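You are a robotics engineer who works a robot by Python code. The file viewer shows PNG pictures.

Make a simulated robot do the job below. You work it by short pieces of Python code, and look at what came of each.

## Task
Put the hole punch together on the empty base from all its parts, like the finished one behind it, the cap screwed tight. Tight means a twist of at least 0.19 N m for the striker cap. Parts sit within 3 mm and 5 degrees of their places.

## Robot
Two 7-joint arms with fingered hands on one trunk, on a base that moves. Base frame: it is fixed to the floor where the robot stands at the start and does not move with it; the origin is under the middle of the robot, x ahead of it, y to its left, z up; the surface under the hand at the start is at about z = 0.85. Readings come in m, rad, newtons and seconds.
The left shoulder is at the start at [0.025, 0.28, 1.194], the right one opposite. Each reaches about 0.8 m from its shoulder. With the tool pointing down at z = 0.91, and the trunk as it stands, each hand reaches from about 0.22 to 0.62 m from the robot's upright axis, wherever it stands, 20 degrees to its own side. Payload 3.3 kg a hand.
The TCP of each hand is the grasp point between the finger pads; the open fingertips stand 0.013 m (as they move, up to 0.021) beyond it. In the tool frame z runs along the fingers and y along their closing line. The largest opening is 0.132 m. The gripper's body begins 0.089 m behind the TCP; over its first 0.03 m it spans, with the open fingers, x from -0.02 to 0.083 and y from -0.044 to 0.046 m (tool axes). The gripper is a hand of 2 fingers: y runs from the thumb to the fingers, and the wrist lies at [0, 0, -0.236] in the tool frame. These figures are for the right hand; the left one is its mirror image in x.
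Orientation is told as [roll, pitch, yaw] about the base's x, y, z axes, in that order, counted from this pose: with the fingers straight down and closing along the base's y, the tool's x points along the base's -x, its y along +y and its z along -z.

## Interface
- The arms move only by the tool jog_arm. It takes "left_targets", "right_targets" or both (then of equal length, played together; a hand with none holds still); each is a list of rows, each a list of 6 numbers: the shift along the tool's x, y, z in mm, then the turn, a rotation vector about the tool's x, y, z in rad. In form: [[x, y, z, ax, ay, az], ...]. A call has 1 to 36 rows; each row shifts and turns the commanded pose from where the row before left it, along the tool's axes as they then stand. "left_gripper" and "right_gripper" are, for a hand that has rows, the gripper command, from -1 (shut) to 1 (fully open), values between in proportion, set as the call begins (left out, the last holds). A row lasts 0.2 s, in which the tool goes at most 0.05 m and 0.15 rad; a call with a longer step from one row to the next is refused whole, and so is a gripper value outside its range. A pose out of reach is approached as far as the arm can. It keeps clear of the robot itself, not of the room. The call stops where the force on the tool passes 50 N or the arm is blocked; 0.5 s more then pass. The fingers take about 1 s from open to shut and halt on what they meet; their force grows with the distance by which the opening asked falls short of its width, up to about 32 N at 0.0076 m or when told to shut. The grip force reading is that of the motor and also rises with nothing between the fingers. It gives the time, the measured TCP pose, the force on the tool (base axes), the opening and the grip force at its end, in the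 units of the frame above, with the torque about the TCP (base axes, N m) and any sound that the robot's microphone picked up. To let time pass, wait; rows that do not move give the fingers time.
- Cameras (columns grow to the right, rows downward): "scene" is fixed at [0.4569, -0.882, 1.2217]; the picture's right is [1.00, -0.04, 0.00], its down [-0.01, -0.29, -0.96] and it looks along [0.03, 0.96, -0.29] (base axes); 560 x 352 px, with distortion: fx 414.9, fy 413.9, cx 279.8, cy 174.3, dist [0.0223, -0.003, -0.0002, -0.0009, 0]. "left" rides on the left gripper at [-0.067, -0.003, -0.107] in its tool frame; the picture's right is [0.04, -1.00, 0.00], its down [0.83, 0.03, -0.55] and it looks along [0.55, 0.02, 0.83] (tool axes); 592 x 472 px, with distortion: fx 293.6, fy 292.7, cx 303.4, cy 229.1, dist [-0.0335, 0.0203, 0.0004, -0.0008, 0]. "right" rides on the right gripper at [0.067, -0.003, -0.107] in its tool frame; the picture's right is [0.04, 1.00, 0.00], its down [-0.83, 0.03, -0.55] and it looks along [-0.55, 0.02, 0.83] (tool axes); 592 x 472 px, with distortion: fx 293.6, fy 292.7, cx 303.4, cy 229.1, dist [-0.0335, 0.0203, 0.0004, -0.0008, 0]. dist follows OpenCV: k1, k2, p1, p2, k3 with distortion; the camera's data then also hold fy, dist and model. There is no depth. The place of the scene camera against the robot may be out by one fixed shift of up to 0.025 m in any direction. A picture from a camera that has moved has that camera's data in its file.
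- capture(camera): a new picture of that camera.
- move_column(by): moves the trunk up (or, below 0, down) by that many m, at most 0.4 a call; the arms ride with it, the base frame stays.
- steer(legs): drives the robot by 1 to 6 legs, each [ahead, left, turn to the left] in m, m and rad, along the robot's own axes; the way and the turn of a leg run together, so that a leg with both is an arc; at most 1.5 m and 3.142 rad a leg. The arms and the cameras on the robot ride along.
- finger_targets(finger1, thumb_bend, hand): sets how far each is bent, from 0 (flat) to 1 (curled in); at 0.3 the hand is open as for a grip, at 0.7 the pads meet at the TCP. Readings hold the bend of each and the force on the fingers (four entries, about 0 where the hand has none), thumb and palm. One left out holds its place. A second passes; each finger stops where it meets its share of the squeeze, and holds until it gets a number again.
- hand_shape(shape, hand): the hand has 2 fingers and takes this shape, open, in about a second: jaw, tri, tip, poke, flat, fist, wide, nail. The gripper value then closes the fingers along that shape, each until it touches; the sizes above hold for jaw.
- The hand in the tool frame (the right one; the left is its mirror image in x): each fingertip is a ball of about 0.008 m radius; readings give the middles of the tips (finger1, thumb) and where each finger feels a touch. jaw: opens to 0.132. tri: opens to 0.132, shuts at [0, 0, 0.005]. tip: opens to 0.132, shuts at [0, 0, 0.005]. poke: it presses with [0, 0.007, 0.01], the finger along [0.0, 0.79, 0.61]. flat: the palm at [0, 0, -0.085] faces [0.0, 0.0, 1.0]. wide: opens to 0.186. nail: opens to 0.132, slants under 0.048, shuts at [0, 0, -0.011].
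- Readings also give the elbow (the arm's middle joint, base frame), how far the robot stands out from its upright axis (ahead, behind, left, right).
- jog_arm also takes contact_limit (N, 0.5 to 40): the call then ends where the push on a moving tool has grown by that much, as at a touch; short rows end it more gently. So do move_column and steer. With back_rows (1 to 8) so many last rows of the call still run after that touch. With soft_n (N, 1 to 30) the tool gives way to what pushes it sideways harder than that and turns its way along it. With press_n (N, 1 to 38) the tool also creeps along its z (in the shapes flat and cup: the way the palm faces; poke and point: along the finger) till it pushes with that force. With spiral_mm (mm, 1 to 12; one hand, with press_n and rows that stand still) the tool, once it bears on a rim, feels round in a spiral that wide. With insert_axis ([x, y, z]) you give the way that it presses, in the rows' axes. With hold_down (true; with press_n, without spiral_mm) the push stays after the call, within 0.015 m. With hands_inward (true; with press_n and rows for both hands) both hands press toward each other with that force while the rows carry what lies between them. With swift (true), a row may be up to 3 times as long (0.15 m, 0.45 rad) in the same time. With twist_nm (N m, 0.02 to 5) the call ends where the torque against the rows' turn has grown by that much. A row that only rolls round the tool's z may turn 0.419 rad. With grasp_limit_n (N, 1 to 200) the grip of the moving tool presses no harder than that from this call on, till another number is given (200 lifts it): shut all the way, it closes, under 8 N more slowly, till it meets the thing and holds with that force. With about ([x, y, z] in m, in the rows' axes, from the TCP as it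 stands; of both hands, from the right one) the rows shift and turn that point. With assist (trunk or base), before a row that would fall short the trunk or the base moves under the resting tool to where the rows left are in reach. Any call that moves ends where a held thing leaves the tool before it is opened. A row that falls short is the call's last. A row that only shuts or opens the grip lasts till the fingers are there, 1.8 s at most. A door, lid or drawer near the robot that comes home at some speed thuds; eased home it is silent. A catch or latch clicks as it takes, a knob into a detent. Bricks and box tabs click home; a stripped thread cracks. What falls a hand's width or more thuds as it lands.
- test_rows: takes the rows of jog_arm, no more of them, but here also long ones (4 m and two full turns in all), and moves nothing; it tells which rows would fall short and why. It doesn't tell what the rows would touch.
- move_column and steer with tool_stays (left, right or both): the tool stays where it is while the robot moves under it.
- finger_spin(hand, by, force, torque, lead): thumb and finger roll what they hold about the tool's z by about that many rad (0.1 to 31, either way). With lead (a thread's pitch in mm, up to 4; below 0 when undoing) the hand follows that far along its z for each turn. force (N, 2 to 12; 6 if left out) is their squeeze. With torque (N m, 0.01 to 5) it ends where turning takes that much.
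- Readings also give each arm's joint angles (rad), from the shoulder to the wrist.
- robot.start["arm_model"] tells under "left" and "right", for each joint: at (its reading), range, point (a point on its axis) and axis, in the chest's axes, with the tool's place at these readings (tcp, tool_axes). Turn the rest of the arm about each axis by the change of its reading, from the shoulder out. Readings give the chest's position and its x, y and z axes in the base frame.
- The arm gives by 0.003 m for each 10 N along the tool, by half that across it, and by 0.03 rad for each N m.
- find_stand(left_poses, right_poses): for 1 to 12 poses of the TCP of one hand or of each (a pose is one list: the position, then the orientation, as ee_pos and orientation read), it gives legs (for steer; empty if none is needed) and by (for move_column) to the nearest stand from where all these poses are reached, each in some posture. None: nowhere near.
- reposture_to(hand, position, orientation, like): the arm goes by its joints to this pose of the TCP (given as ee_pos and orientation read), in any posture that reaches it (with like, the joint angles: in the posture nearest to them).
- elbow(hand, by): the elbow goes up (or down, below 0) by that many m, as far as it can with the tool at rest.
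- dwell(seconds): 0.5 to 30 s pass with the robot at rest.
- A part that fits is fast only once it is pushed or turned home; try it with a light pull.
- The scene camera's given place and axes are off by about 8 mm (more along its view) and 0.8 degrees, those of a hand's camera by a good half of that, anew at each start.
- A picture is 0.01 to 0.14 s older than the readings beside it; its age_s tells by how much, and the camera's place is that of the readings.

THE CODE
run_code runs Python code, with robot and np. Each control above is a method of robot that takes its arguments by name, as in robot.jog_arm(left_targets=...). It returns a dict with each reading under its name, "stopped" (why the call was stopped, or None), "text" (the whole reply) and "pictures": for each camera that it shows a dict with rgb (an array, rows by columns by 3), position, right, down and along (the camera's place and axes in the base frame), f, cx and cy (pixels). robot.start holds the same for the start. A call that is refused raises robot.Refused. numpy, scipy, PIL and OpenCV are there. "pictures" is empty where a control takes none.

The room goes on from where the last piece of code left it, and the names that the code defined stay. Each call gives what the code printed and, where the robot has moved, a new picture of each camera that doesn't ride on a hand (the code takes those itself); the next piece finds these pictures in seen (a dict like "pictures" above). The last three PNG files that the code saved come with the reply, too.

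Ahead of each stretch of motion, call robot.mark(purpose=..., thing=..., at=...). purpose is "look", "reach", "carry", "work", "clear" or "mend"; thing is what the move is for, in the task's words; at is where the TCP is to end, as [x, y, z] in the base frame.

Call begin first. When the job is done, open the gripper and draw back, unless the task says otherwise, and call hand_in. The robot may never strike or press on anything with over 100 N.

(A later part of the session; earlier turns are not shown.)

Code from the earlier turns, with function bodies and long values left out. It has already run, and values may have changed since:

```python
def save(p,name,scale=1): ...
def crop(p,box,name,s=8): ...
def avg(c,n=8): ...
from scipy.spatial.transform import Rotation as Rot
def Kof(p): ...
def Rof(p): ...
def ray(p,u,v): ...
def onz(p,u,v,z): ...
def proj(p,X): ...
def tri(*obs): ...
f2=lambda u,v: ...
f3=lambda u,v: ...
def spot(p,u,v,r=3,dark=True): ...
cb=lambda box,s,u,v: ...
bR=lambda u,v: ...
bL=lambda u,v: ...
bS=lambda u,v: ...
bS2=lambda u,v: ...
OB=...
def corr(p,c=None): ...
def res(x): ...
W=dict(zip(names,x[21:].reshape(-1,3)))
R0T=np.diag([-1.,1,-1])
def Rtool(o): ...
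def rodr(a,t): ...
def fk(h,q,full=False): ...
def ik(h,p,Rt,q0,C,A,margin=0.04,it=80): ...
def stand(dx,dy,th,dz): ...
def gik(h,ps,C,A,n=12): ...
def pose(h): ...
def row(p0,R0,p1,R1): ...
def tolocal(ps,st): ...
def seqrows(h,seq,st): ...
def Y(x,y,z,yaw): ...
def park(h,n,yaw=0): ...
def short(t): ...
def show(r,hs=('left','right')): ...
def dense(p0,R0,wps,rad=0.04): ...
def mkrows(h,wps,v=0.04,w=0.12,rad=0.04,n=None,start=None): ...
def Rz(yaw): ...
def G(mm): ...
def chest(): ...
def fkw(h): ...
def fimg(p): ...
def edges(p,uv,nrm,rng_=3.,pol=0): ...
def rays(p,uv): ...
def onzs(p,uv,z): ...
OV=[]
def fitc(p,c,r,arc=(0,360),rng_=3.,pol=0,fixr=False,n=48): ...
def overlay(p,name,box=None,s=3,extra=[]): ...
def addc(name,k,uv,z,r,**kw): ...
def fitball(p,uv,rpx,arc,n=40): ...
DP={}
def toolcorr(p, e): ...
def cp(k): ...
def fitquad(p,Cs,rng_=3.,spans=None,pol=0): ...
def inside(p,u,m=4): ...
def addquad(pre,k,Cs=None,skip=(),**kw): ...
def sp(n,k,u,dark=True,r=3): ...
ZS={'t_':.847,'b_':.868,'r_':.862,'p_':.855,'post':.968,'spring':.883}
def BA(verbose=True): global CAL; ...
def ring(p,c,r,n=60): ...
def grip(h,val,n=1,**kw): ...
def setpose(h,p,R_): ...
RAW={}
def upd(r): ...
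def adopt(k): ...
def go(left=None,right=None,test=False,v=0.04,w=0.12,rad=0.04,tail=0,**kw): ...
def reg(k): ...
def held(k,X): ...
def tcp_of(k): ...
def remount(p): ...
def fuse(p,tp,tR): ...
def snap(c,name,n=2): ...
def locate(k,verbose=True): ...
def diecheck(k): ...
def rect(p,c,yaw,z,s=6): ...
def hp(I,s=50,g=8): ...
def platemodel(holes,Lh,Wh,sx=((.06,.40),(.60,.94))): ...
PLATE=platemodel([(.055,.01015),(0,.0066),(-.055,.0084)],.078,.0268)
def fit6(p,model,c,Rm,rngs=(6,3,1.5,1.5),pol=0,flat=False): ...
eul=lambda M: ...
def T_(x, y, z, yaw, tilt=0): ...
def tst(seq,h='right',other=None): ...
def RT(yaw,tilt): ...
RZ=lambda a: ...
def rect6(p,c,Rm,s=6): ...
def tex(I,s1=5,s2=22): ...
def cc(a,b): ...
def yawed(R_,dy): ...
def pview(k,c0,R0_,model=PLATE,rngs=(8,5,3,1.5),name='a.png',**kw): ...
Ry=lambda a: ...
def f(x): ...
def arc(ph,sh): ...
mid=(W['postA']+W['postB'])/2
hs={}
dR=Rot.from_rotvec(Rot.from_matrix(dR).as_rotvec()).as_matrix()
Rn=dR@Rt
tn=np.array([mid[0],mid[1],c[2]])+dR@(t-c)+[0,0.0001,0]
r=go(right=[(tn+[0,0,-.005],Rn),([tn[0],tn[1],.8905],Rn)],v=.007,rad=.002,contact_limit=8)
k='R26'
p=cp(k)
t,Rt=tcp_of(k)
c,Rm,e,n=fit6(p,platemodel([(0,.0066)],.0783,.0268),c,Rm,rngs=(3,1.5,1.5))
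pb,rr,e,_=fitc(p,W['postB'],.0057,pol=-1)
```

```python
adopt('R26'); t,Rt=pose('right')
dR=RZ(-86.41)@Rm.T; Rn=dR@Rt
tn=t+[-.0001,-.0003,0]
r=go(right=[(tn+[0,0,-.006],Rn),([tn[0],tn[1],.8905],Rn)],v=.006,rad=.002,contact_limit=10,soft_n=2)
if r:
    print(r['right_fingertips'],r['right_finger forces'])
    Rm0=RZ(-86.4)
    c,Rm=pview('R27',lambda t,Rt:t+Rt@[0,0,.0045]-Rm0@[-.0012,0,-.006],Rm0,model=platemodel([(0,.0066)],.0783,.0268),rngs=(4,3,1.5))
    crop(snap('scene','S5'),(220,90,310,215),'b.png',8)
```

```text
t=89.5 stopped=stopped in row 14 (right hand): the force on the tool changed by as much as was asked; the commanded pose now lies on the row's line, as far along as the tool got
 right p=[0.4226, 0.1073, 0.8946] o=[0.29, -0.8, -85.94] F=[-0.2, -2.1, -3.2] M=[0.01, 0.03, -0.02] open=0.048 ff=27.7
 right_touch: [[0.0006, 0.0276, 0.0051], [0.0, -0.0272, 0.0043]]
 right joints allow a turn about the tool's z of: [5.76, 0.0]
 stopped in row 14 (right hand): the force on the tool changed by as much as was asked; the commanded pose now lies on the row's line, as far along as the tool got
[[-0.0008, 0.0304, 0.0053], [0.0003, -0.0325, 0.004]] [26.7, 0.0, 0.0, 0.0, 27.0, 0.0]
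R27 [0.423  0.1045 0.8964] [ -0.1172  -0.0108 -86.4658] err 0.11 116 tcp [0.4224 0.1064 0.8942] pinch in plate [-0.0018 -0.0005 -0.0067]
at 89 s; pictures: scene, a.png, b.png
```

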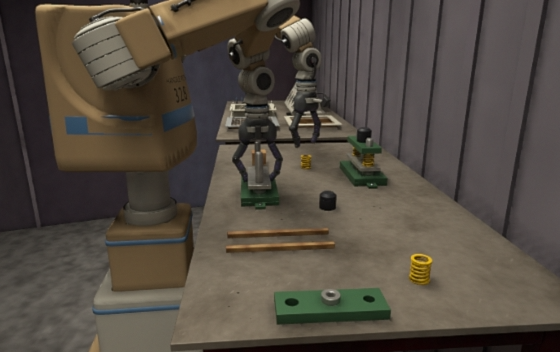

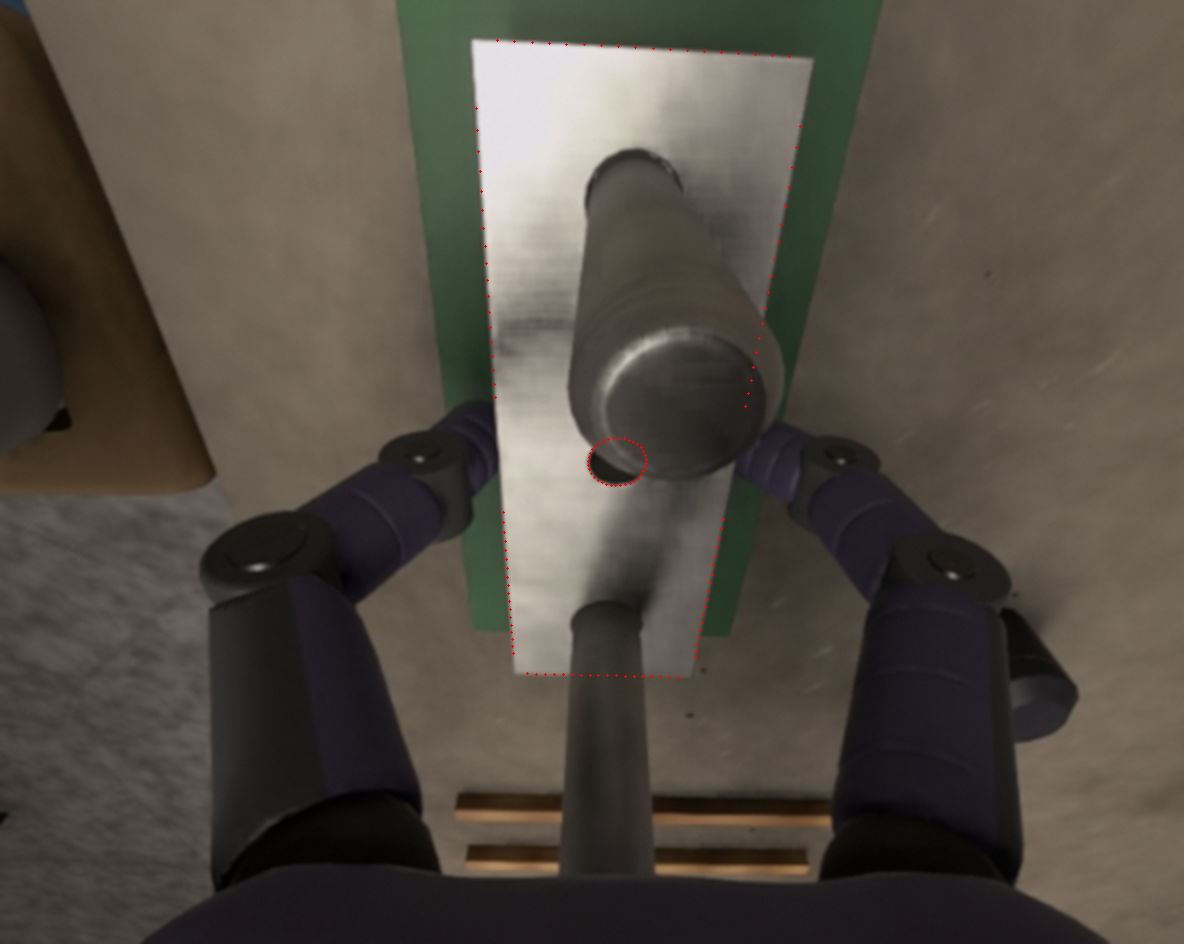

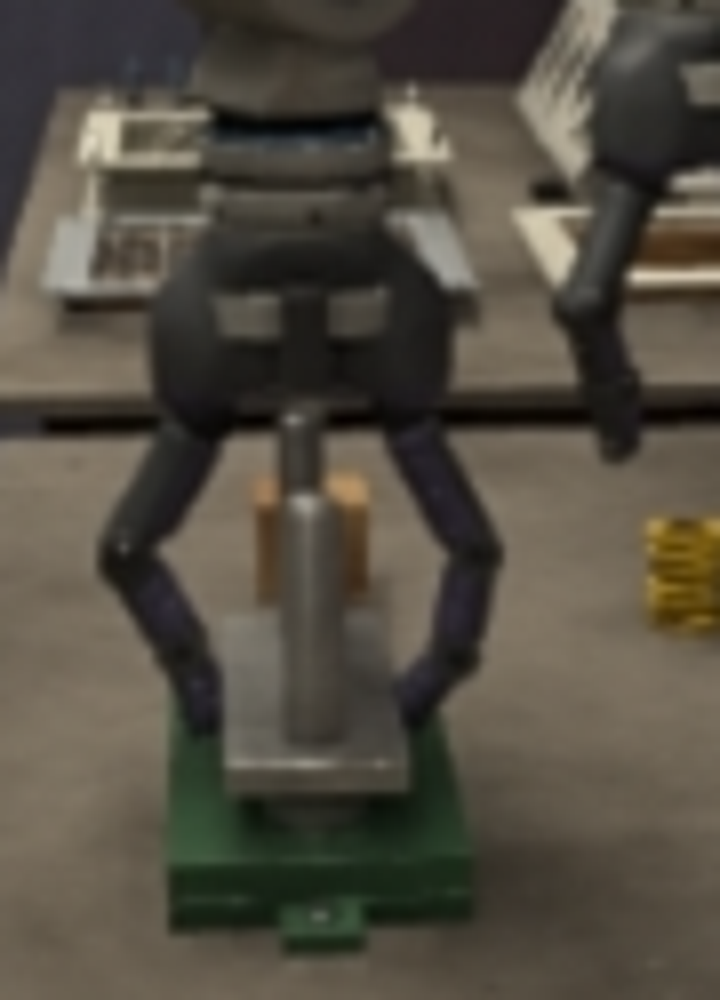

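```python
adopt('R27'); t,Rt=pose('right'); s1=W['spring1']
robot.mark(purpose='clear',thing='steel plate',at=[t[0],t[1],1.0])
r=grip('right',G(64))
c,Rm=pview('R28',c,Rm,model=platemodel([(0,.0066)],.0783,.0268),rngs=(4,3,1.5),name='c.png')
robot.mark(purpose='reach',thing='spring',at=[s1[0],s1[1],.92])
r=go(right=[([t[0],t[1]-.002,1.005],272),([.50,0,1.015],245),([s1[0]-.01,s1[1]+.015,.98],180),([s1[0],s1[1],.92],175)],rad=[.012,.08,.04],w=.135)
if r:
    save(snap('right','R29'),'a.png',2); save(snap('left','L10'),'b.png',2); crop(snap('scene','S6'),(220,110,400,215),'c.png',8)
```

```text
t=91.3 stopped=None
 right p=[0.4223, 0.1048, 0.894] o=[0.46, -0.8, -85.89] F=[0.1, 0.2, -0.3] M=[0.02, 0.0, -0.04] open=0.0641 ff=0.1
 left_mean force: [-0.15, 0.25, -0.11]
 right_mean force: [-0.02, -0.25, -0.07]
 right joints allow a turn about the tool's z of: [5.76, 0.0]
 tips [[0.0003, 0.0394, 0.0057], [0.0002, -0.0413, 0.0046]] [0.0, 0.0, 0.1, 0.0, 0.0, 0.1]
R28 [0.4229 0.1034 0.8962] [ -0.0045  -0.0174 -86.415 ] err 0.09 116 tcp [0.4221 0.1049 0.8935] pinch in plate [-0.0015 -0.0007 -0.0072]
t=96.1 stopped=None
 right p=[0.6906, -0.3133, 0.9206] o=[-0.11, 0.06, 175.33] F=[0.3, -1.1, 0.5] M=[0.02, -0.02, 0.02] open=0.0641 ff=0.1
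 right joints allow a turn about the tool's z of: [5.934, -0.524]
at 96 s; pictures: scene, a.png, b.png, c.png
```

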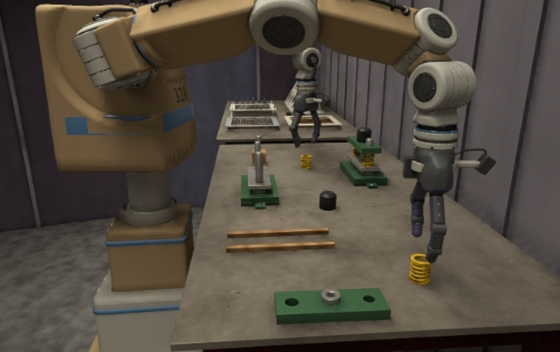

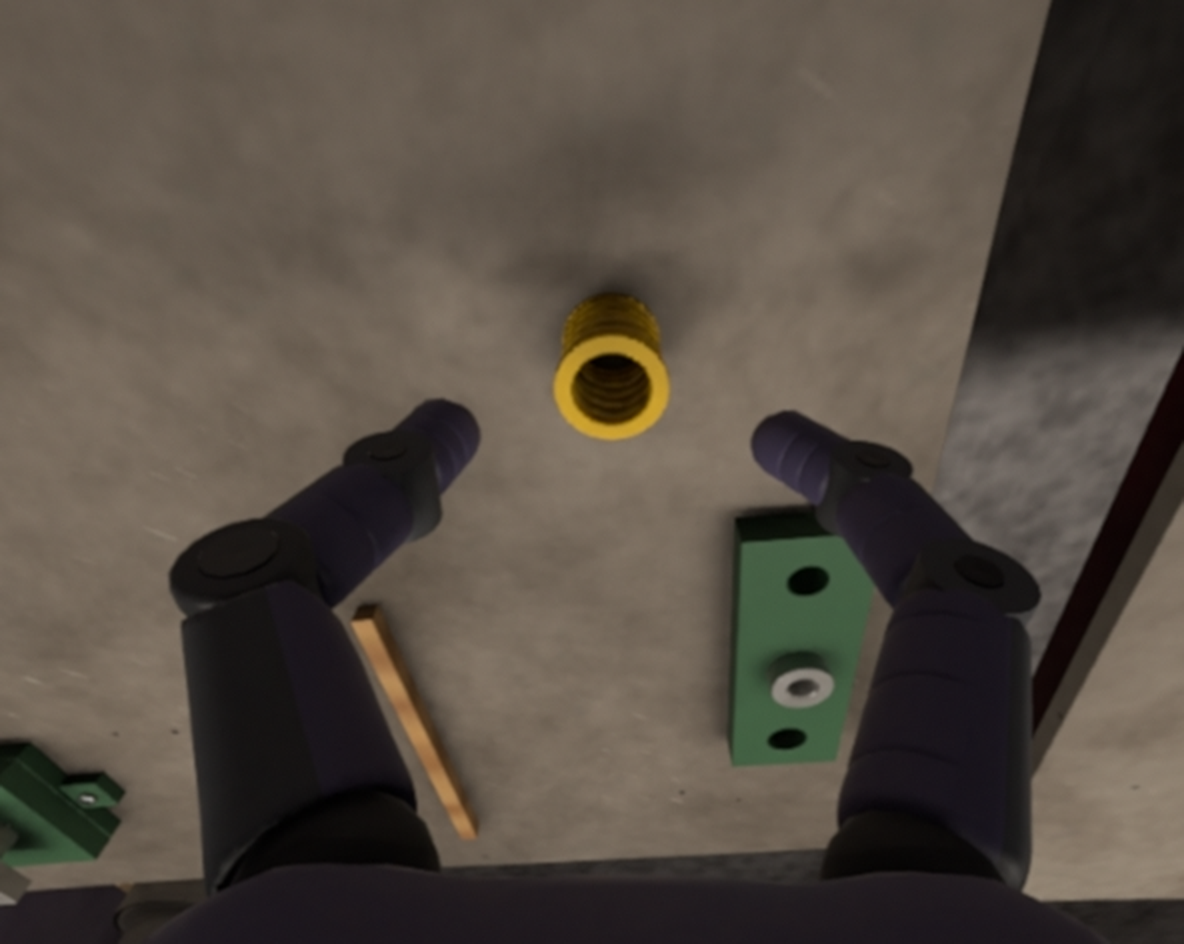

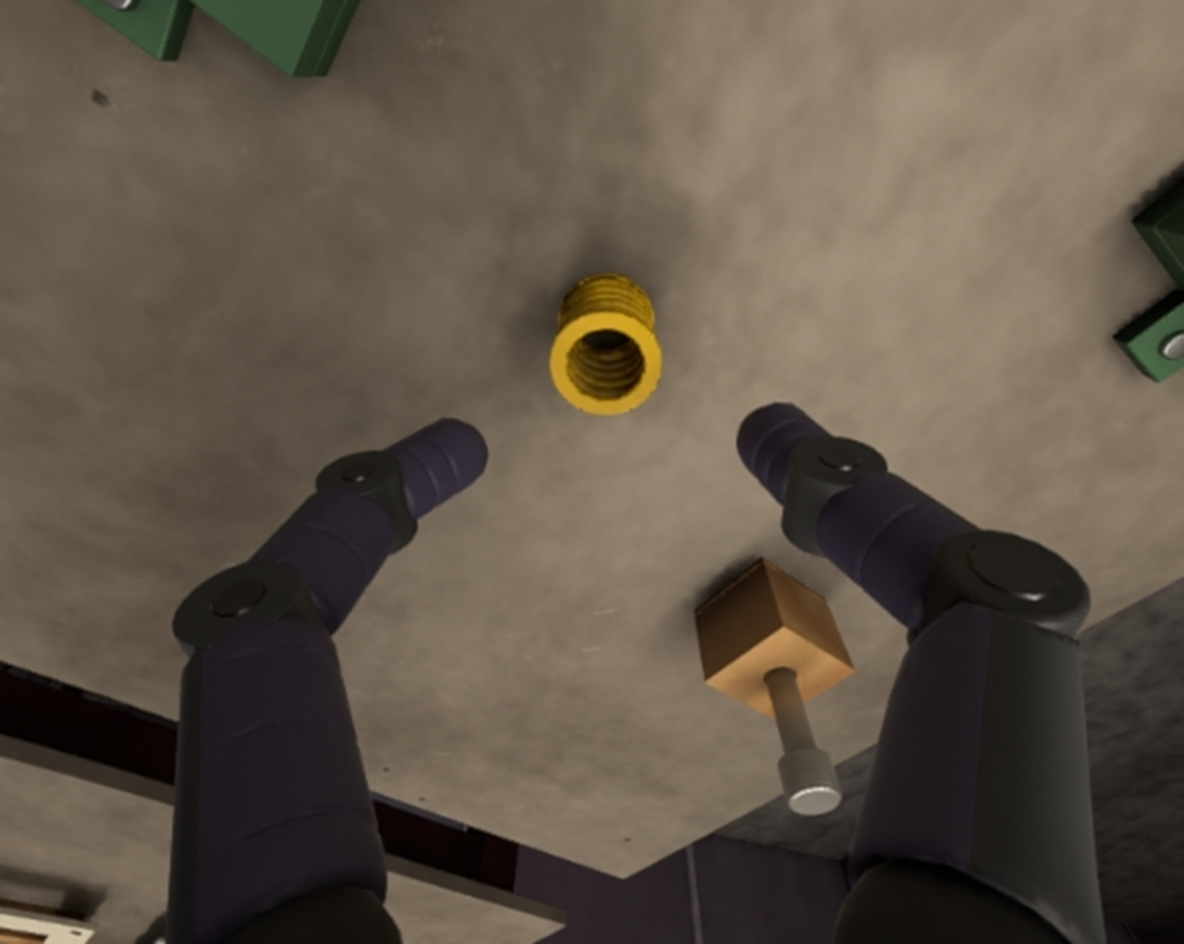

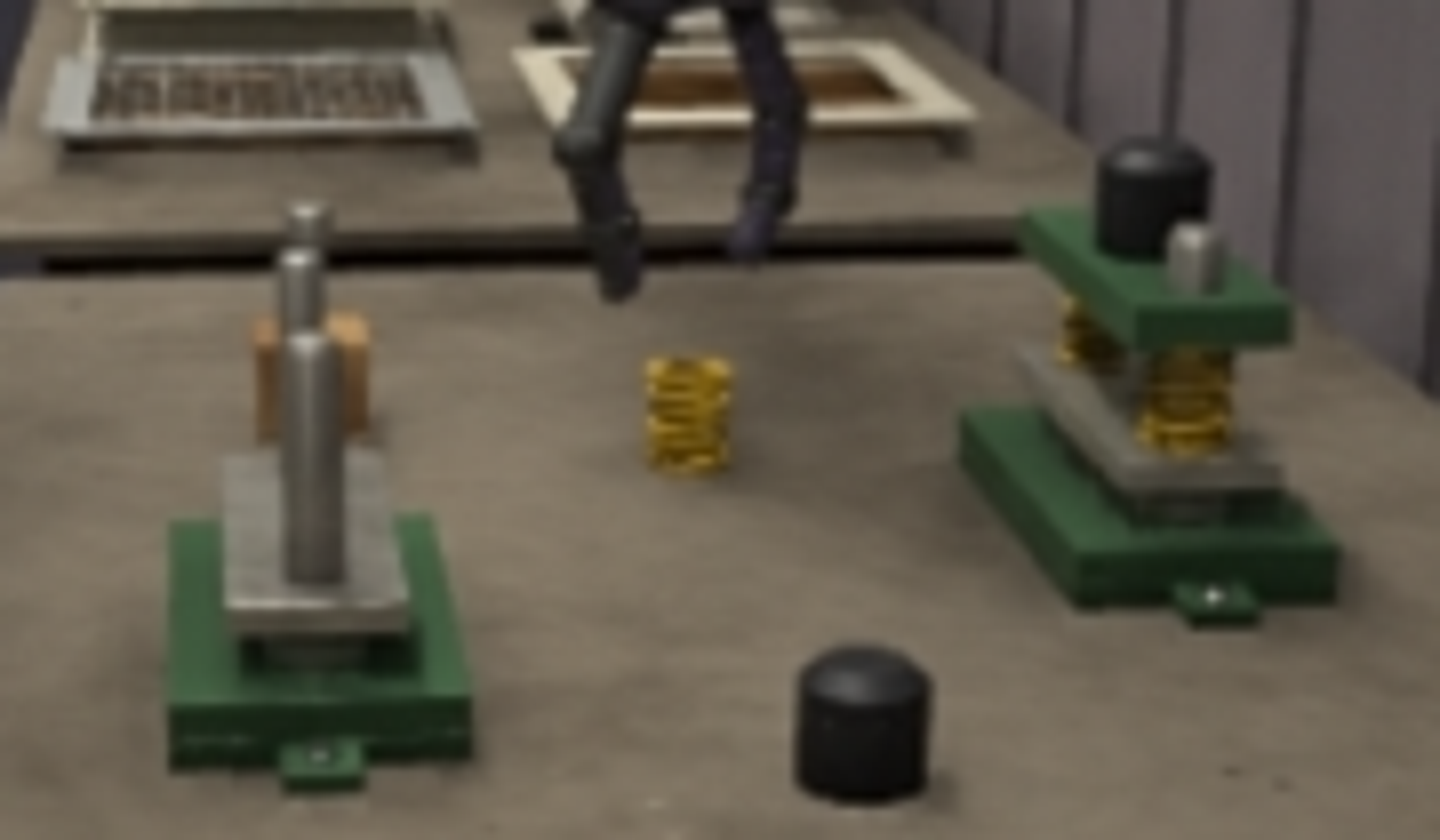

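```python
addc('spring1','R29',f2(611,388),ZS['spring'],.016,pol=(-1,-1,2),arc=(80,270),rng_=4)
addc('r_small','R29',f2(808,580),ZS['r_'],.0077,pol=1); addc('r_big','R29',f2(787,738),ZS['r_'],.0096,pol=1); addc('boss','R29',f2(803,688),.875,.0135,pol=-1,arc=(90,270))
sp('t_sp4','R29',(682,792),r=3); sp('t_sp2','R29',(175,731),r=3); sp('t_sp1','R29',(115,734),r=3)
for k,u,u2 in (('L10',(606,364),(815,799)),('L9',(611,363),(820,801))):
    addc('spring2',k,f2(*u),ZS['spring'],.016,pol=(-1,-1,2),arc=(40,230),rng_=4); addc('pin',k,f2(*u2),.9388,.008,pol=-1,arc=(90,250))
OV.clear(); BA()
for n in ('spring1','spring2','pin','postA','postB','r_big','r_small','boss','cap'): print(n,W[n])
print(held('R29',W['spring1']),held('L10',W['spring2']))
```

```text
spring1 R29 [ 0.6895 -0.3128  0.8868] dia 31.9 err 0.05
r_small R29 [ 0.5913 -0.3869  0.8653] dia 16.1 err 0.09
r_big R29 [ 0.4813 -0.3922  0.8653] dia 18.4 err 0.12
boss R29 [ 0.5354 -0.3898  0.875 ] dia 26.4 err 0.04
spring2 L10 [0.559  0.3306 0.8868] dia 31.6 err 0.04
pin L10 [0.4132 0.3852 0.9388] dia 16.8 err 0.08
spring2 L9 [0.5594 0.3303 0.8868] dia 31.7 err 0.05
pin L9 [0.4138 0.3847 0.9388] dia 17.1 err 0.07
scene [-0.0001  0.0138 -0.0065 -0.0117 -0.0147 -0.0015] +- [0.0016 0.0013 0.0015 0.0014 0.0017 0.0024]
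left [-0.0005 -0.0031 -0.0006  0.0039 -0.0003  0.0058] +- [0.0003 0.0003 0.0006 0.0015 0.0016 0.0014]
right [-0.0014 -0.0001 -0.0092  0.0102 -0.0039  0.002 ] +- [0.0003 0.0004 0.0006 0.001  0.0011 0.0012]
{'t_': np.float64(0.8497), 'b_': np.float64(0.8711), 'r_': np.float64(0.8656), 'p_': np.float64(0.8592), 'post': np.float64(0.971), 'spring': np.float64(0.8873)} sd z 0.0006 rms 0.52
S0 rms 0.23 None []
L0 rms 0.22 [-0.0002  0.0003 -0.     -0.0002  0.0004 -0.0012] []
R0 rms 0.22 [ 0.0006 -0.0005  0.0009  0.0001 -0.0002 -0.0009] [('screwA', [-0.1, 1.2])]
R1 rms 0.27 [-0.0002  0.0005  0.0002 -0.0001 -0.0001 -0.0005] [('screwA', [0.2, 1.1])]
R2 rms 0.17 [-0.0002  0.0009 -0.0004  0.0004  0.0006 -0.001 ] []
L2 rms 0.16 [-0.0012 -0.001  -0.0005 -0.0011  0.0007  0.0004] []
R3 rms 0.06 [ 0.0003 -0.0004 -0.0005  0.0004 -0.0005 -0.0009] []
L3 rms 0.07 [ 0.0001 -0.0003  0.0001  0.      0.0002 -0.0006] []
R4 rms 0.03 [-0.     -0.0004  0.0008 -0.0002  0.      0.0003] []
R5 rms 0.18 [ 0.0003 -0.001  -0.0006  0.0012  0.0015  0.0001] []
R6 rms 0.15 [-0.0006  0.0006 -0.0003 -0.0015 -0.0014 -0.0002] []
R9 rms 0.07 [ 0.0006 -0.0001 -0.0004 -0.0005 -0.0003  0.0003] []
L4 rms 0.03 [ 0.001  -0.0002 -0.0005  0.0001 -0.0002  0.0005] []
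L5 rms 0.06 [-0.      0.0016 -0.0007  0.0008 -0.0004  0.0002] []
R10 rms 0.04 [ 0.0001  0.001   0.0004  0.0002 -0.      0.    ] []
L8 rms 0.29 [-0.0003 -0.0025  0.0005 -0.0012  0.0002 -0.0005] []
L9 rms 0.00 [-0.     -0.     -0.     -0.      0.     -0.0001] []
R14 rms 0.06 [ 0.0008 -0.0008  0.0004  0.0008 -0.0001  0.0002] []
R25 rms 0.30 [-0.0006  0.0004  0.0011  0.0009  0.0006  0.0022] []
R26 rms 0.04 [-0.0007  0.0011  0.0003  0.0002  0.0004  0.0009] []
R29 rms 0.06 [-0.0001  0.0011 -0.0006 -0.0006 -0.0004 -0.0007] []
L10 rms 0.03 [ 0.0004 -0.0002 -0.0001  0.0001 -0.0002  0.0004] []
('tip', 'R3', np.float64(-0.036)) [ 2.3957 -0.3201]
('tip', 'R3', np.float64(0.036)) [-0.5477  0.5968]
('tip', 'L3', np.float64(0.048)) [-1.002   1.0369]
('tip', 'L3', np.float64(-0.049)) [ 0.5151 -0.332 ]
('tip', 'L5', np.float64(0.041)) [1.1408 0.4674]
('tip', 'L5', np.float64(-0.043)) [-0.8244  0.2545]
spring1 [ 0.6902 -0.3113  0.8872]
spring2 [0.5597 0.3299 0.8873]
pin [0.4143 0.3844 0.9393]
postA [0.425  0.0496 0.9711]
postB [0.4183 0.1593 0.971 ]
r_big [ 0.4821 -0.3903  0.8656]
r_small [ 0.592  -0.3852  0.8656]
boss [ 0.5369 -0.3877  0.8756]
cap [0.5834 0.0005 0.8859]
[-0.0001 -0.0011  0.0317] [-0.0009  0.001   0.0476]
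at 96 s; pictures: none, as the robot has not moved
```

```python
adopt('R29'); adopt('L10'); s1,s2=W['spring1'],W['spring2']
robot.mark(purpose='reach',thing='springs',at=[s2[0],s2[1],.881])
r=go(right=[([s1[0],s1[1],.881],175)],left=[([s2[0],s2[1],.881],-45)],v=.022,right_gripper=G(52),left_gripper=G(52))
r=upd(robot.jog_arm(left_targets=[[0]*6],right_targets=[[0]*6],left_gripper=-1,right_gripper=-1,grasp_limit_n=14)); show(r)
SPT={}
for h,k,nm in (('right','R30','a.png'),('left','L11','b.png')):
    snap(h,k); DP[k]=np.zeros(6); p=cp(k); t,Rt=tcp_of(k)
    c,rr,e,u=fitc(p,[t[0],t[1],ZS['spring']],.011,pol=(1,1,0),rng_=6); c2,r2,e2,u=fitc(p,c,.016,pol=(-1,-1,2),arc=(eul(Rt@R0T)[2]+(-60 if h=='right' else 120),eul(Rt@R0T)[2]+(60 if h=='right' else 240)),rng_=3)
    SPT[h]=(held(k,c),rr); print(h,c,rr*2,e,c2,r2*2,SPT[h]); overlay(p,nm,(180,130,440,330),4)
```

```text
t=98.3 stopped=None
 left p=[0.5609, 0.3309, 0.8805] o=[0.0, 0.0, -44.69] F=[-0.9, 0.1, 0.5] M=[0.03, 0.0, 0.01] open=0.0522 ff=0.2
 right p=[0.6896, -0.3101, 0.8805] o=[0.06, -0.06, 174.81] F=[0.2, 0.2, 0.4] M=[0.02, -0.03, 0.02] open=0.0523 ff=0.1
 left joints allow a turn about the tool's z of: [0.349, -5.934]
 right joints allow a turn about the tool's z of: [5.934, -0.524]
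t=100.2 stopped=None
 left p=[0.5608, 0.3308, 0.8804] o=[0.0, 0.0, -44.81] F=[0.2, -1.1, 0.3] M=[0.0, -0.02, 0.03] open=0.0276 ff=13.5
 right p=[0.6916, -0.3107, 0.8818] o=[0.06, -0.06, 174.81] F=[0.2, -0.1, -0.1] M=[-0.02, 0.01, -0.04] open=0.0273 ff=14.3
 left_mean force: [-0.07, 0.05, 0.01]
 left_touch: [[-0.0017, 0.0157, 0.0052], [-0.0012, -0.0153, 0.004]]
 right_mean force: [0.11, 0.07, 0.2]
 right_touch: [[-0.0006, 0.0166, 0.0045], [0.0004, -0.0133, 0.0042]]
 left joints allow a turn about the tool's z of: [0.349, -5.934]
 right joints allow a turn about the tool's z of: [5.934, -0.524]
right [ 0.6897 -0.3131  0.8873] 0.02224809757385193 0.1424186816233451 [ 0.6897 -0.313   0.8873] 0.03212535182595659 (array([-0.0007,  0.0024, -0.0052]), np.float64(0.011124048786925965))
left [0.5618 0.3302 0.8873] 0.022196290795042074 0.14887769805566275 [0.562  0.33   0.8873] 0.03218606471971299 (array([-0.0019,  0.0001, -0.0066]), np.float64(0.011098145397521037))
at 100 s; pictures: scene, a.png, b.png
```

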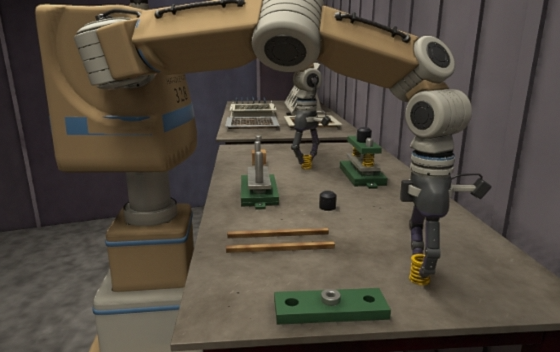

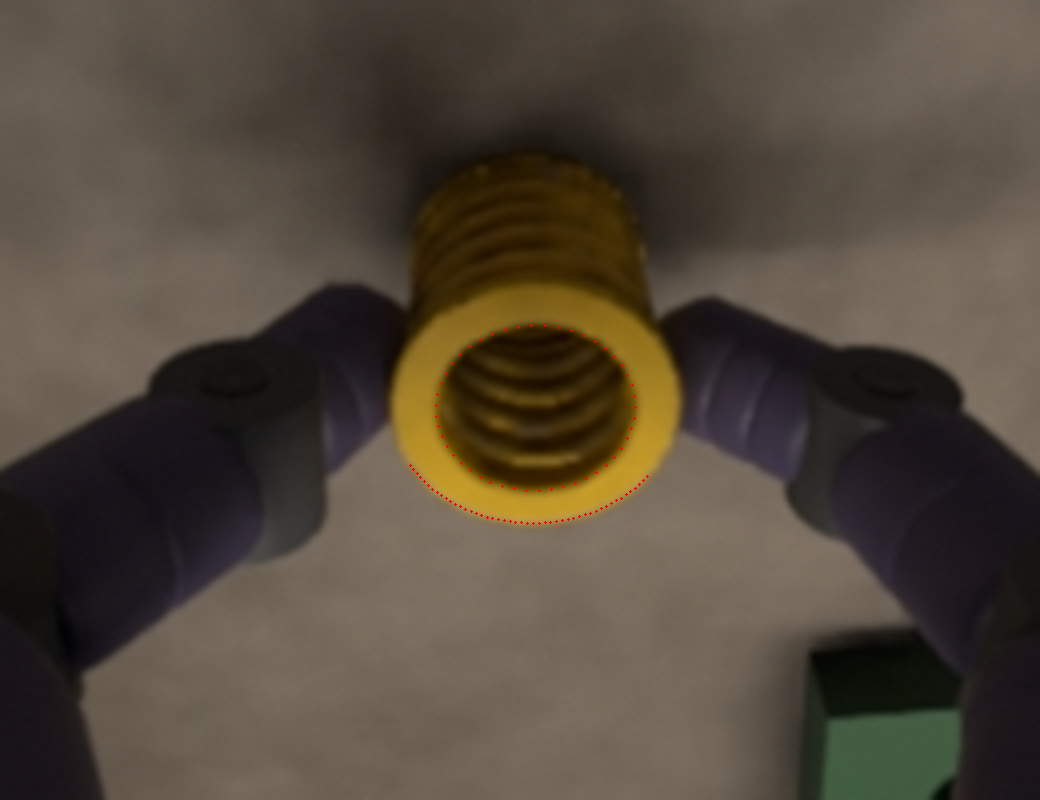

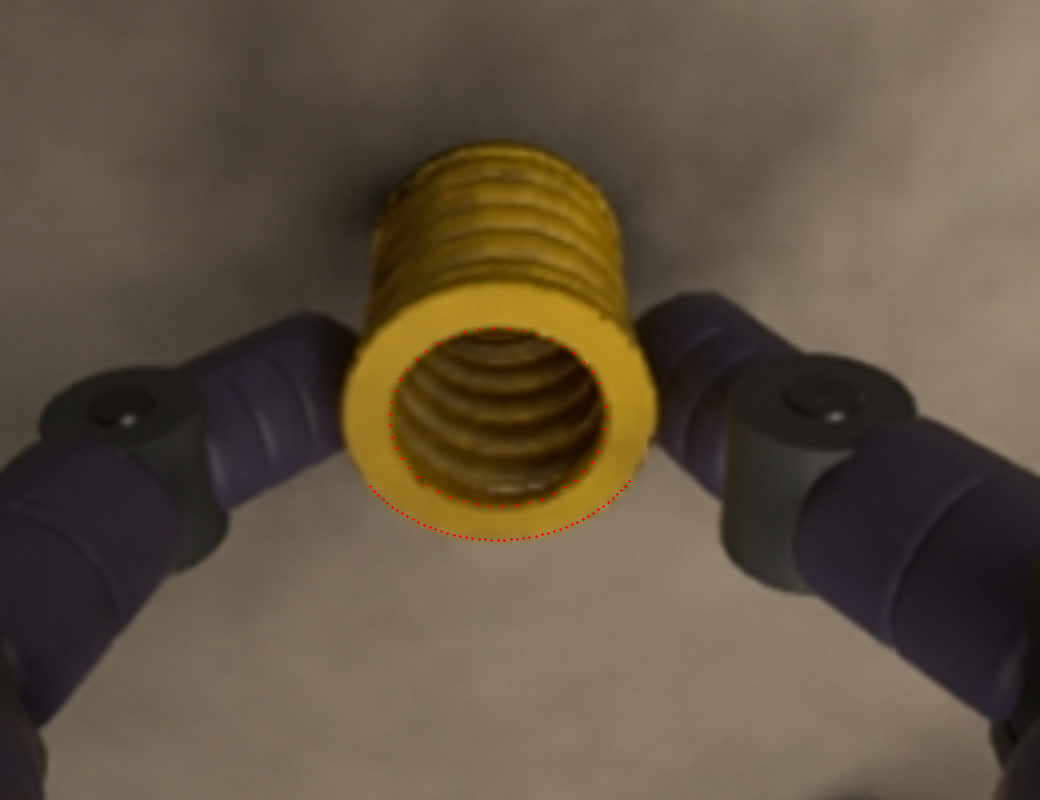

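```python
B=W['postB']; YL=-55; off=Rz(YL)@SPT['left'][0]; hv=np.array([B[0]-off[0],B[1]-off[1],1.013])
robot.mark(purpose='carry',thing='spring',at=[hv[0],hv[1],.927])
r=go(left=[([s2[0]-.005,s2[1]-.005,.97],-46),(hv+[.03,.035,.02],YL),(hv,YL)],right=[([s1[0]-.005,s1[1]+.005,.96],177),([.56,-.19,1.025],190)],rad=[.04,.03],v=.036)
if r: save(snap('left','L12'),'a.png',2)
```

```text
t=103.6 stopped=None
 left p=[0.4184, 0.1621, 1.0123] o=[0.0, -0.17, -55.12] F=[0.0, -0.2, 0.2] M=[-0.04, -0.01, 0.04] open=0.0274 ff=13.7
 right p=[0.56, -0.1885, 1.0245] o=[0.06, -0.23, -170.4] F=[0.2, 0.2, 0.2] M=[-0.02, 0.04, 0.0] open=0.0276 ff=14.1
 left_touch: [[-0.0017, 0.0162, 0.0059], [-0.0023, -0.0148, 0.0039]]
 right_touch: [[-0.0003, 0.0173, 0.0054], [0.0001, -0.0132, 0.0042]]
 left joints allow a turn about the tool's z of: [0.873, -5.236]
 right joints allow a turn about the tool's z of: [5.061, -0.873]
at 104 s; pictures: scene, a.png
```

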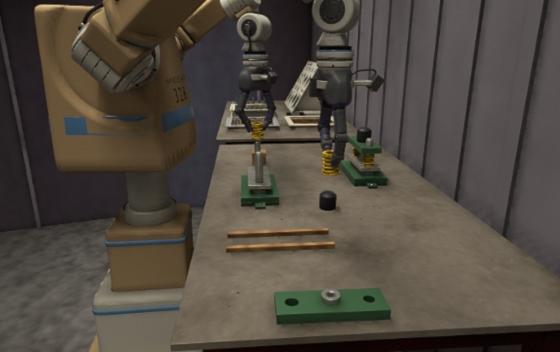

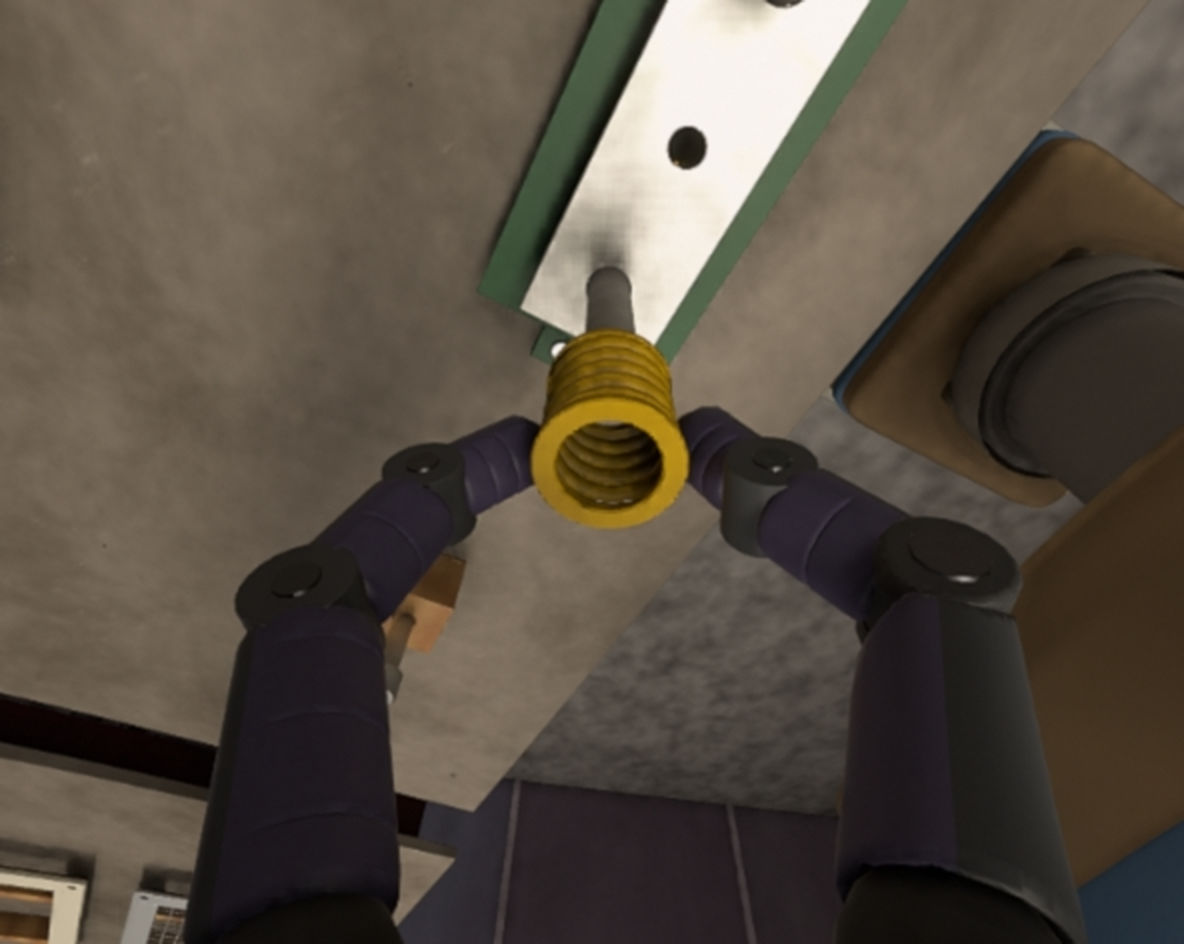

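```python
k='L12'; DP[k]=np.zeros(6)
addquad('b_',k,rng_=4,spans=[[(.4,.6)],[(.4,.95)],[(.03,.2)],[(.12,.6)]],skip=(1,2,4),pol=(1,-1,1))
OB['t_cornerL'][k]=f2(474,810); sp('t_sp9',k,(452,775),r=3)
W['m_hole']=np.array([*((W['postA']+W['postB'])/2)[:2],.8962]); addc('m_hole',k,f2(687,147),.8962,.0066,pol=1); OB['m_hole']['_']=None
locate(k); OB.pop('m_hole')
def springcheck(h,k,post):
    p=cp(k); t,Rt=tcp_of(k); top=t+Rt@SPT[h][0]; a0=eul(Rt@R0T)[2]+(0 if h=='right' else 180)
    c,rr,e,u=fitc(p,top,SPT[h][1],pol=(1,1,0),rng_=3)
    cb_,r2,e2,u=fitc(p,c-[0,0,.037],.016,pol=(-1,-1,2),arc=(a0+180-55,a0+180+55),rng_=3,fixr=True)
    print('tcp',t,'top',c,rr*2,'pred',top,'bottom',cb_,'post',W[post])
    OV.append((ring(p,W[post],.0057),None)); OV.append((ring(p,[*W[post][:2],.8962],.008),None))
    overlay(p,'a.png',(200,50,420,290),5); return c,cb_
c,cb_=springcheck('left',k,'postB')
```

```text
b_ L12 sides [180.3  93.1 181.9  92.3] [0.4228 0.1051 0.8712]
m_hole L12 [0.4215 0.1062 0.8962] dia 13.1 err 0.04
L12 tcp [0.4173 0.1615 1.0131] [ -0.0359  -0.1232 -55.1397] dp [ 0.     -0.0015  0.0002 -0.0002  0.     -0.0004] {'t_cornerL': [-0.4, 0.1], 'b_c3': [2.9, 0.7], 't_sp9': [0.1, -0.2], 'm_hole': [0.0, -0.5]}
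tcp [0.4173 0.1615 1.0131] top [0.4189 0.1594 1.0197] 0.022152542947563265 pred [0.4185 0.16   1.0197] bottom [0.4186 0.1596 0.9827] post [0.4183 0.1593 0.971 ]
at 104 s; pictures: a.png
```

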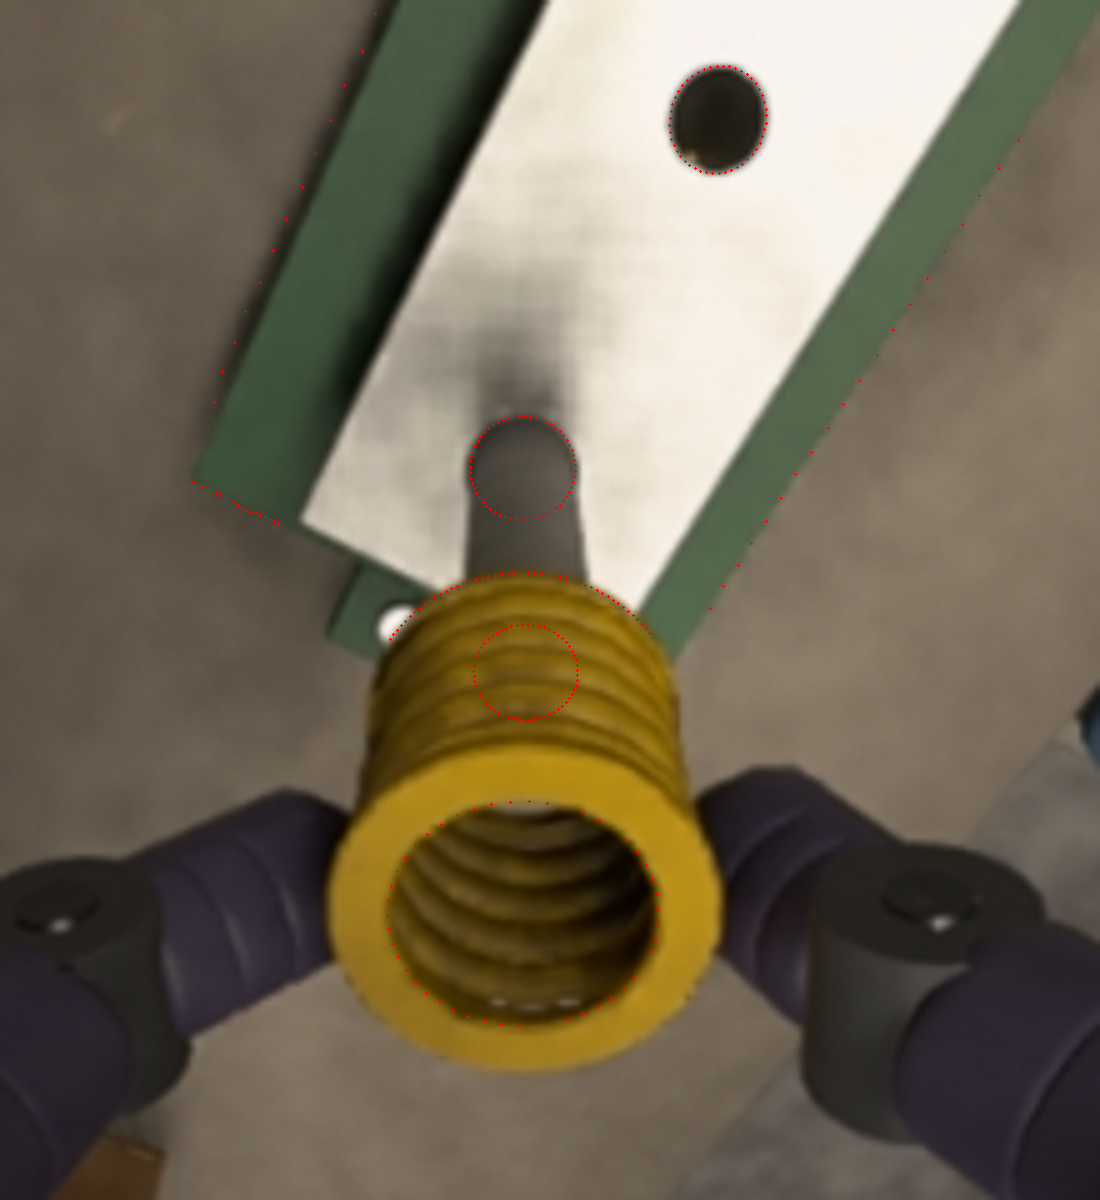

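```python
OB['b_c3'].pop('L12'); adopt('L12'); t,Rt=pose('left'); dxy=np.r_[(W['postB']-(c+cb_)/2)[:2],0]
r=go(left=[(t+dxy+[0,0,-.008],Rt),(t+dxy+[0,0,-.0885],Rt)],v=.007,rad=.002,contact_limit=5)
k='L13'; snap('left',k); DP[k]=np.zeros(6); p=cp(k); t,Rt=tcp_of(k)
c,rr,e,u=fitc(p,t+Rt@SPT['left'][0],SPT['left'][1],pol=(1,1,0),arc=(-55-70,-55+70),fixr=True); pb,r2,e2,u=fitc(p,W['postB'],.0057,rng_=8,pol=-1,arc=(90,200),fixr=True); print(c,pb,e,e2)
overlay(p,'a.png',None,2)
```

```text
t=108.1 stopped=stopped in row 15 (left hand): the force on the tool changed by as much as was asked; the commanded pose now lies on the row's line, as far along as the tool got
 left p=[0.4174, 0.1611, 0.9281] o=[0.0, -0.17, -55.12] F=[-1.2, 0.1, 2.1] M=[-0.02, -0.01, -0.01] open=0.0278 ff=13.8
 left_touch: [[-0.0012, 0.0163, 0.0046], [-0.0022, -0.0147, 0.0035]]
 right_touch: [[0.0006, 0.0169, 0.0031], [0.0001, -0.0138, 0.0036]]
 left joints allow a turn about the tool's z of: [0.873, -5.236]
 stopped in row 15 (left hand): the force on the tool changed by as much as was asked; the commanded pose now lies on the row's line, as far along as the tool got
[0.4183 0.1597 0.9347] [0.4181 0.1604 0.971 ] 0.13196016405425115 0.16298119963947752
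at 108 s; pictures: scene, a.png
```

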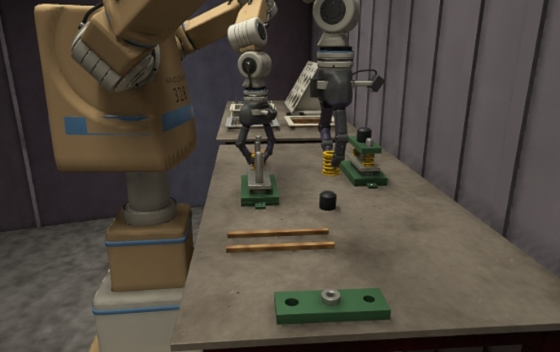

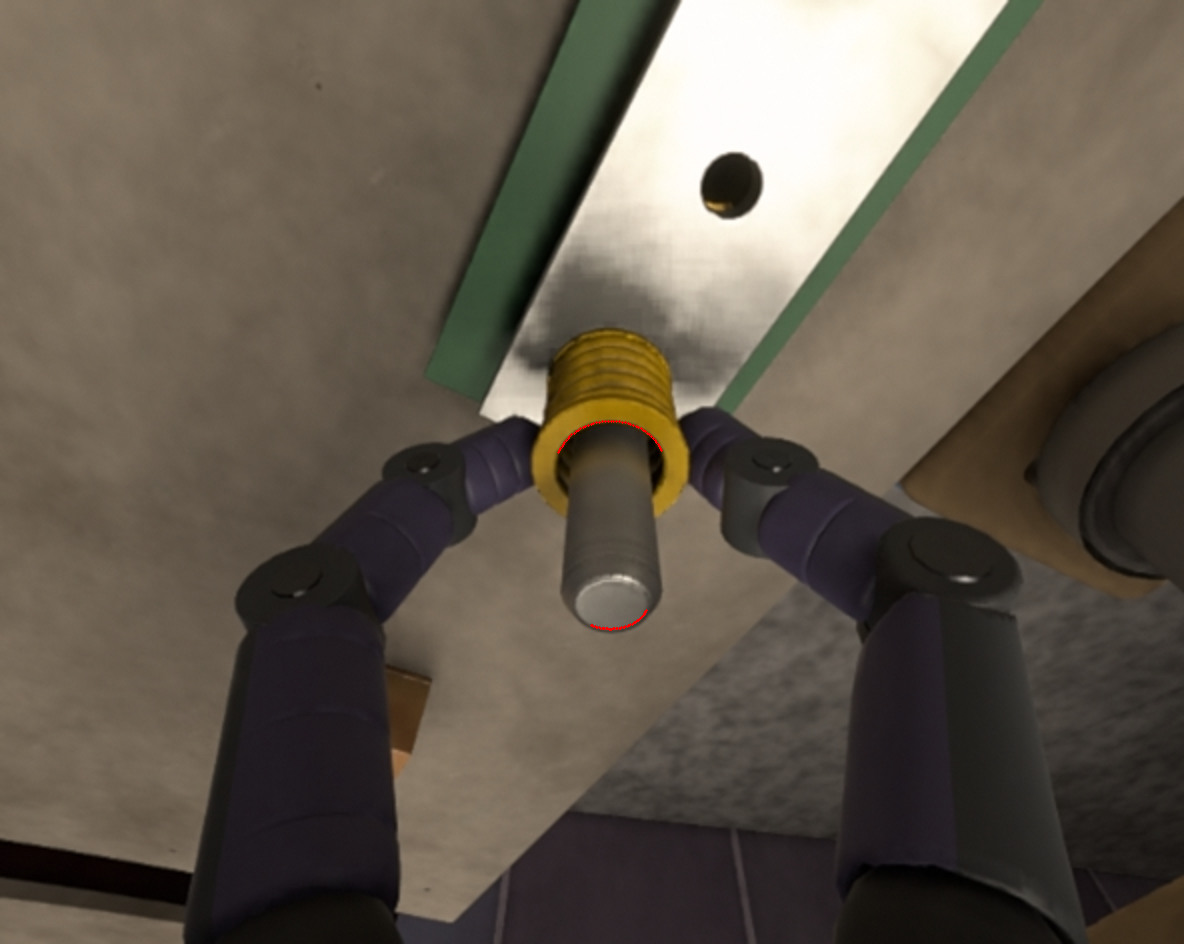

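```python
adopt('L13'); t,Rt=pose('left'); pn=W['pin']; A_=W['postA']; YR=205; off=Rz(YR)@SPT['right'][0]; hv=np.array([A_[0]-off[0],A_[1]-off[1],1.013])
robot.mark(purpose='clear',thing='spring',at=[t[0],t[1],1.005])
r=grip('left',G(46))
robot.mark(purpose='carry',thing='spring',at=[hv[0],hv[1],.927])
r=go(left=[([t[0],t[1],1.008],-55),([pn[0],pn[1],1.008],-45),([pn[0],pn[1],.975],-45)],right=[(hv+[.02,-.035,.015],YR),(hv,YR)],rad={'left':[.015,.025],'right':[.03]},v=.036)
if r: save(snap('right','R31'),'a.png',2); save(snap('left','L14'),'b.png',2)
```

```text
t=109.1 stopped=None
 left p=[0.4175, 0.1612, 0.9278] o=[0.0, -0.17, -55.12] F=[-0.9, 0.3, 0.3] M=[0.0, -0.04, 0.01] open=0.0471 ff=0.1
 left_mean force: [-0.3, 0.01, 1.01]
 right_mean force: [0.34, -0.02, -0.58]
 right_touch: [[-0.0004, 0.0168, 0.0035], [0.0005, -0.0147, 0.0034]]
 left joints allow a turn about the tool's z of: [0.873, -5.236]
 tips [[-0.0003, 0.0306, 0.0052], [-0.0001, -0.0314, 0.0038]] [0.0, 0.0, 0.0, 0.0, 0.0, 0.0]
t=112.4 stopped=None
 left p=[0.4131, 0.3842, 0.9745] o=[0.11, 0.06, -44.69] F=[0.3, -0.1, 0.2] M=[0.01, 0.0, -0.01] open=0.0473 ff=0.1
 right p=[0.4265, 0.0531, 1.0113] o=[0.11, -0.06, -155.21] F=[0.1, 0.4, -0.6] M=[-0.03, -0.01, 0.01] open=0.0268 ff=14.4
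 right_touch: [[0.0001, 0.0169, 0.0047], [0.0, -0.0143, 0.0038]]
 left joints allow a turn about the tool's z of: [0.524, -5.411]
 right joints allow a turn about the tool's z of: [4.363, -1.571]
at 112 s; pictures: scene, a.png, b.png
```

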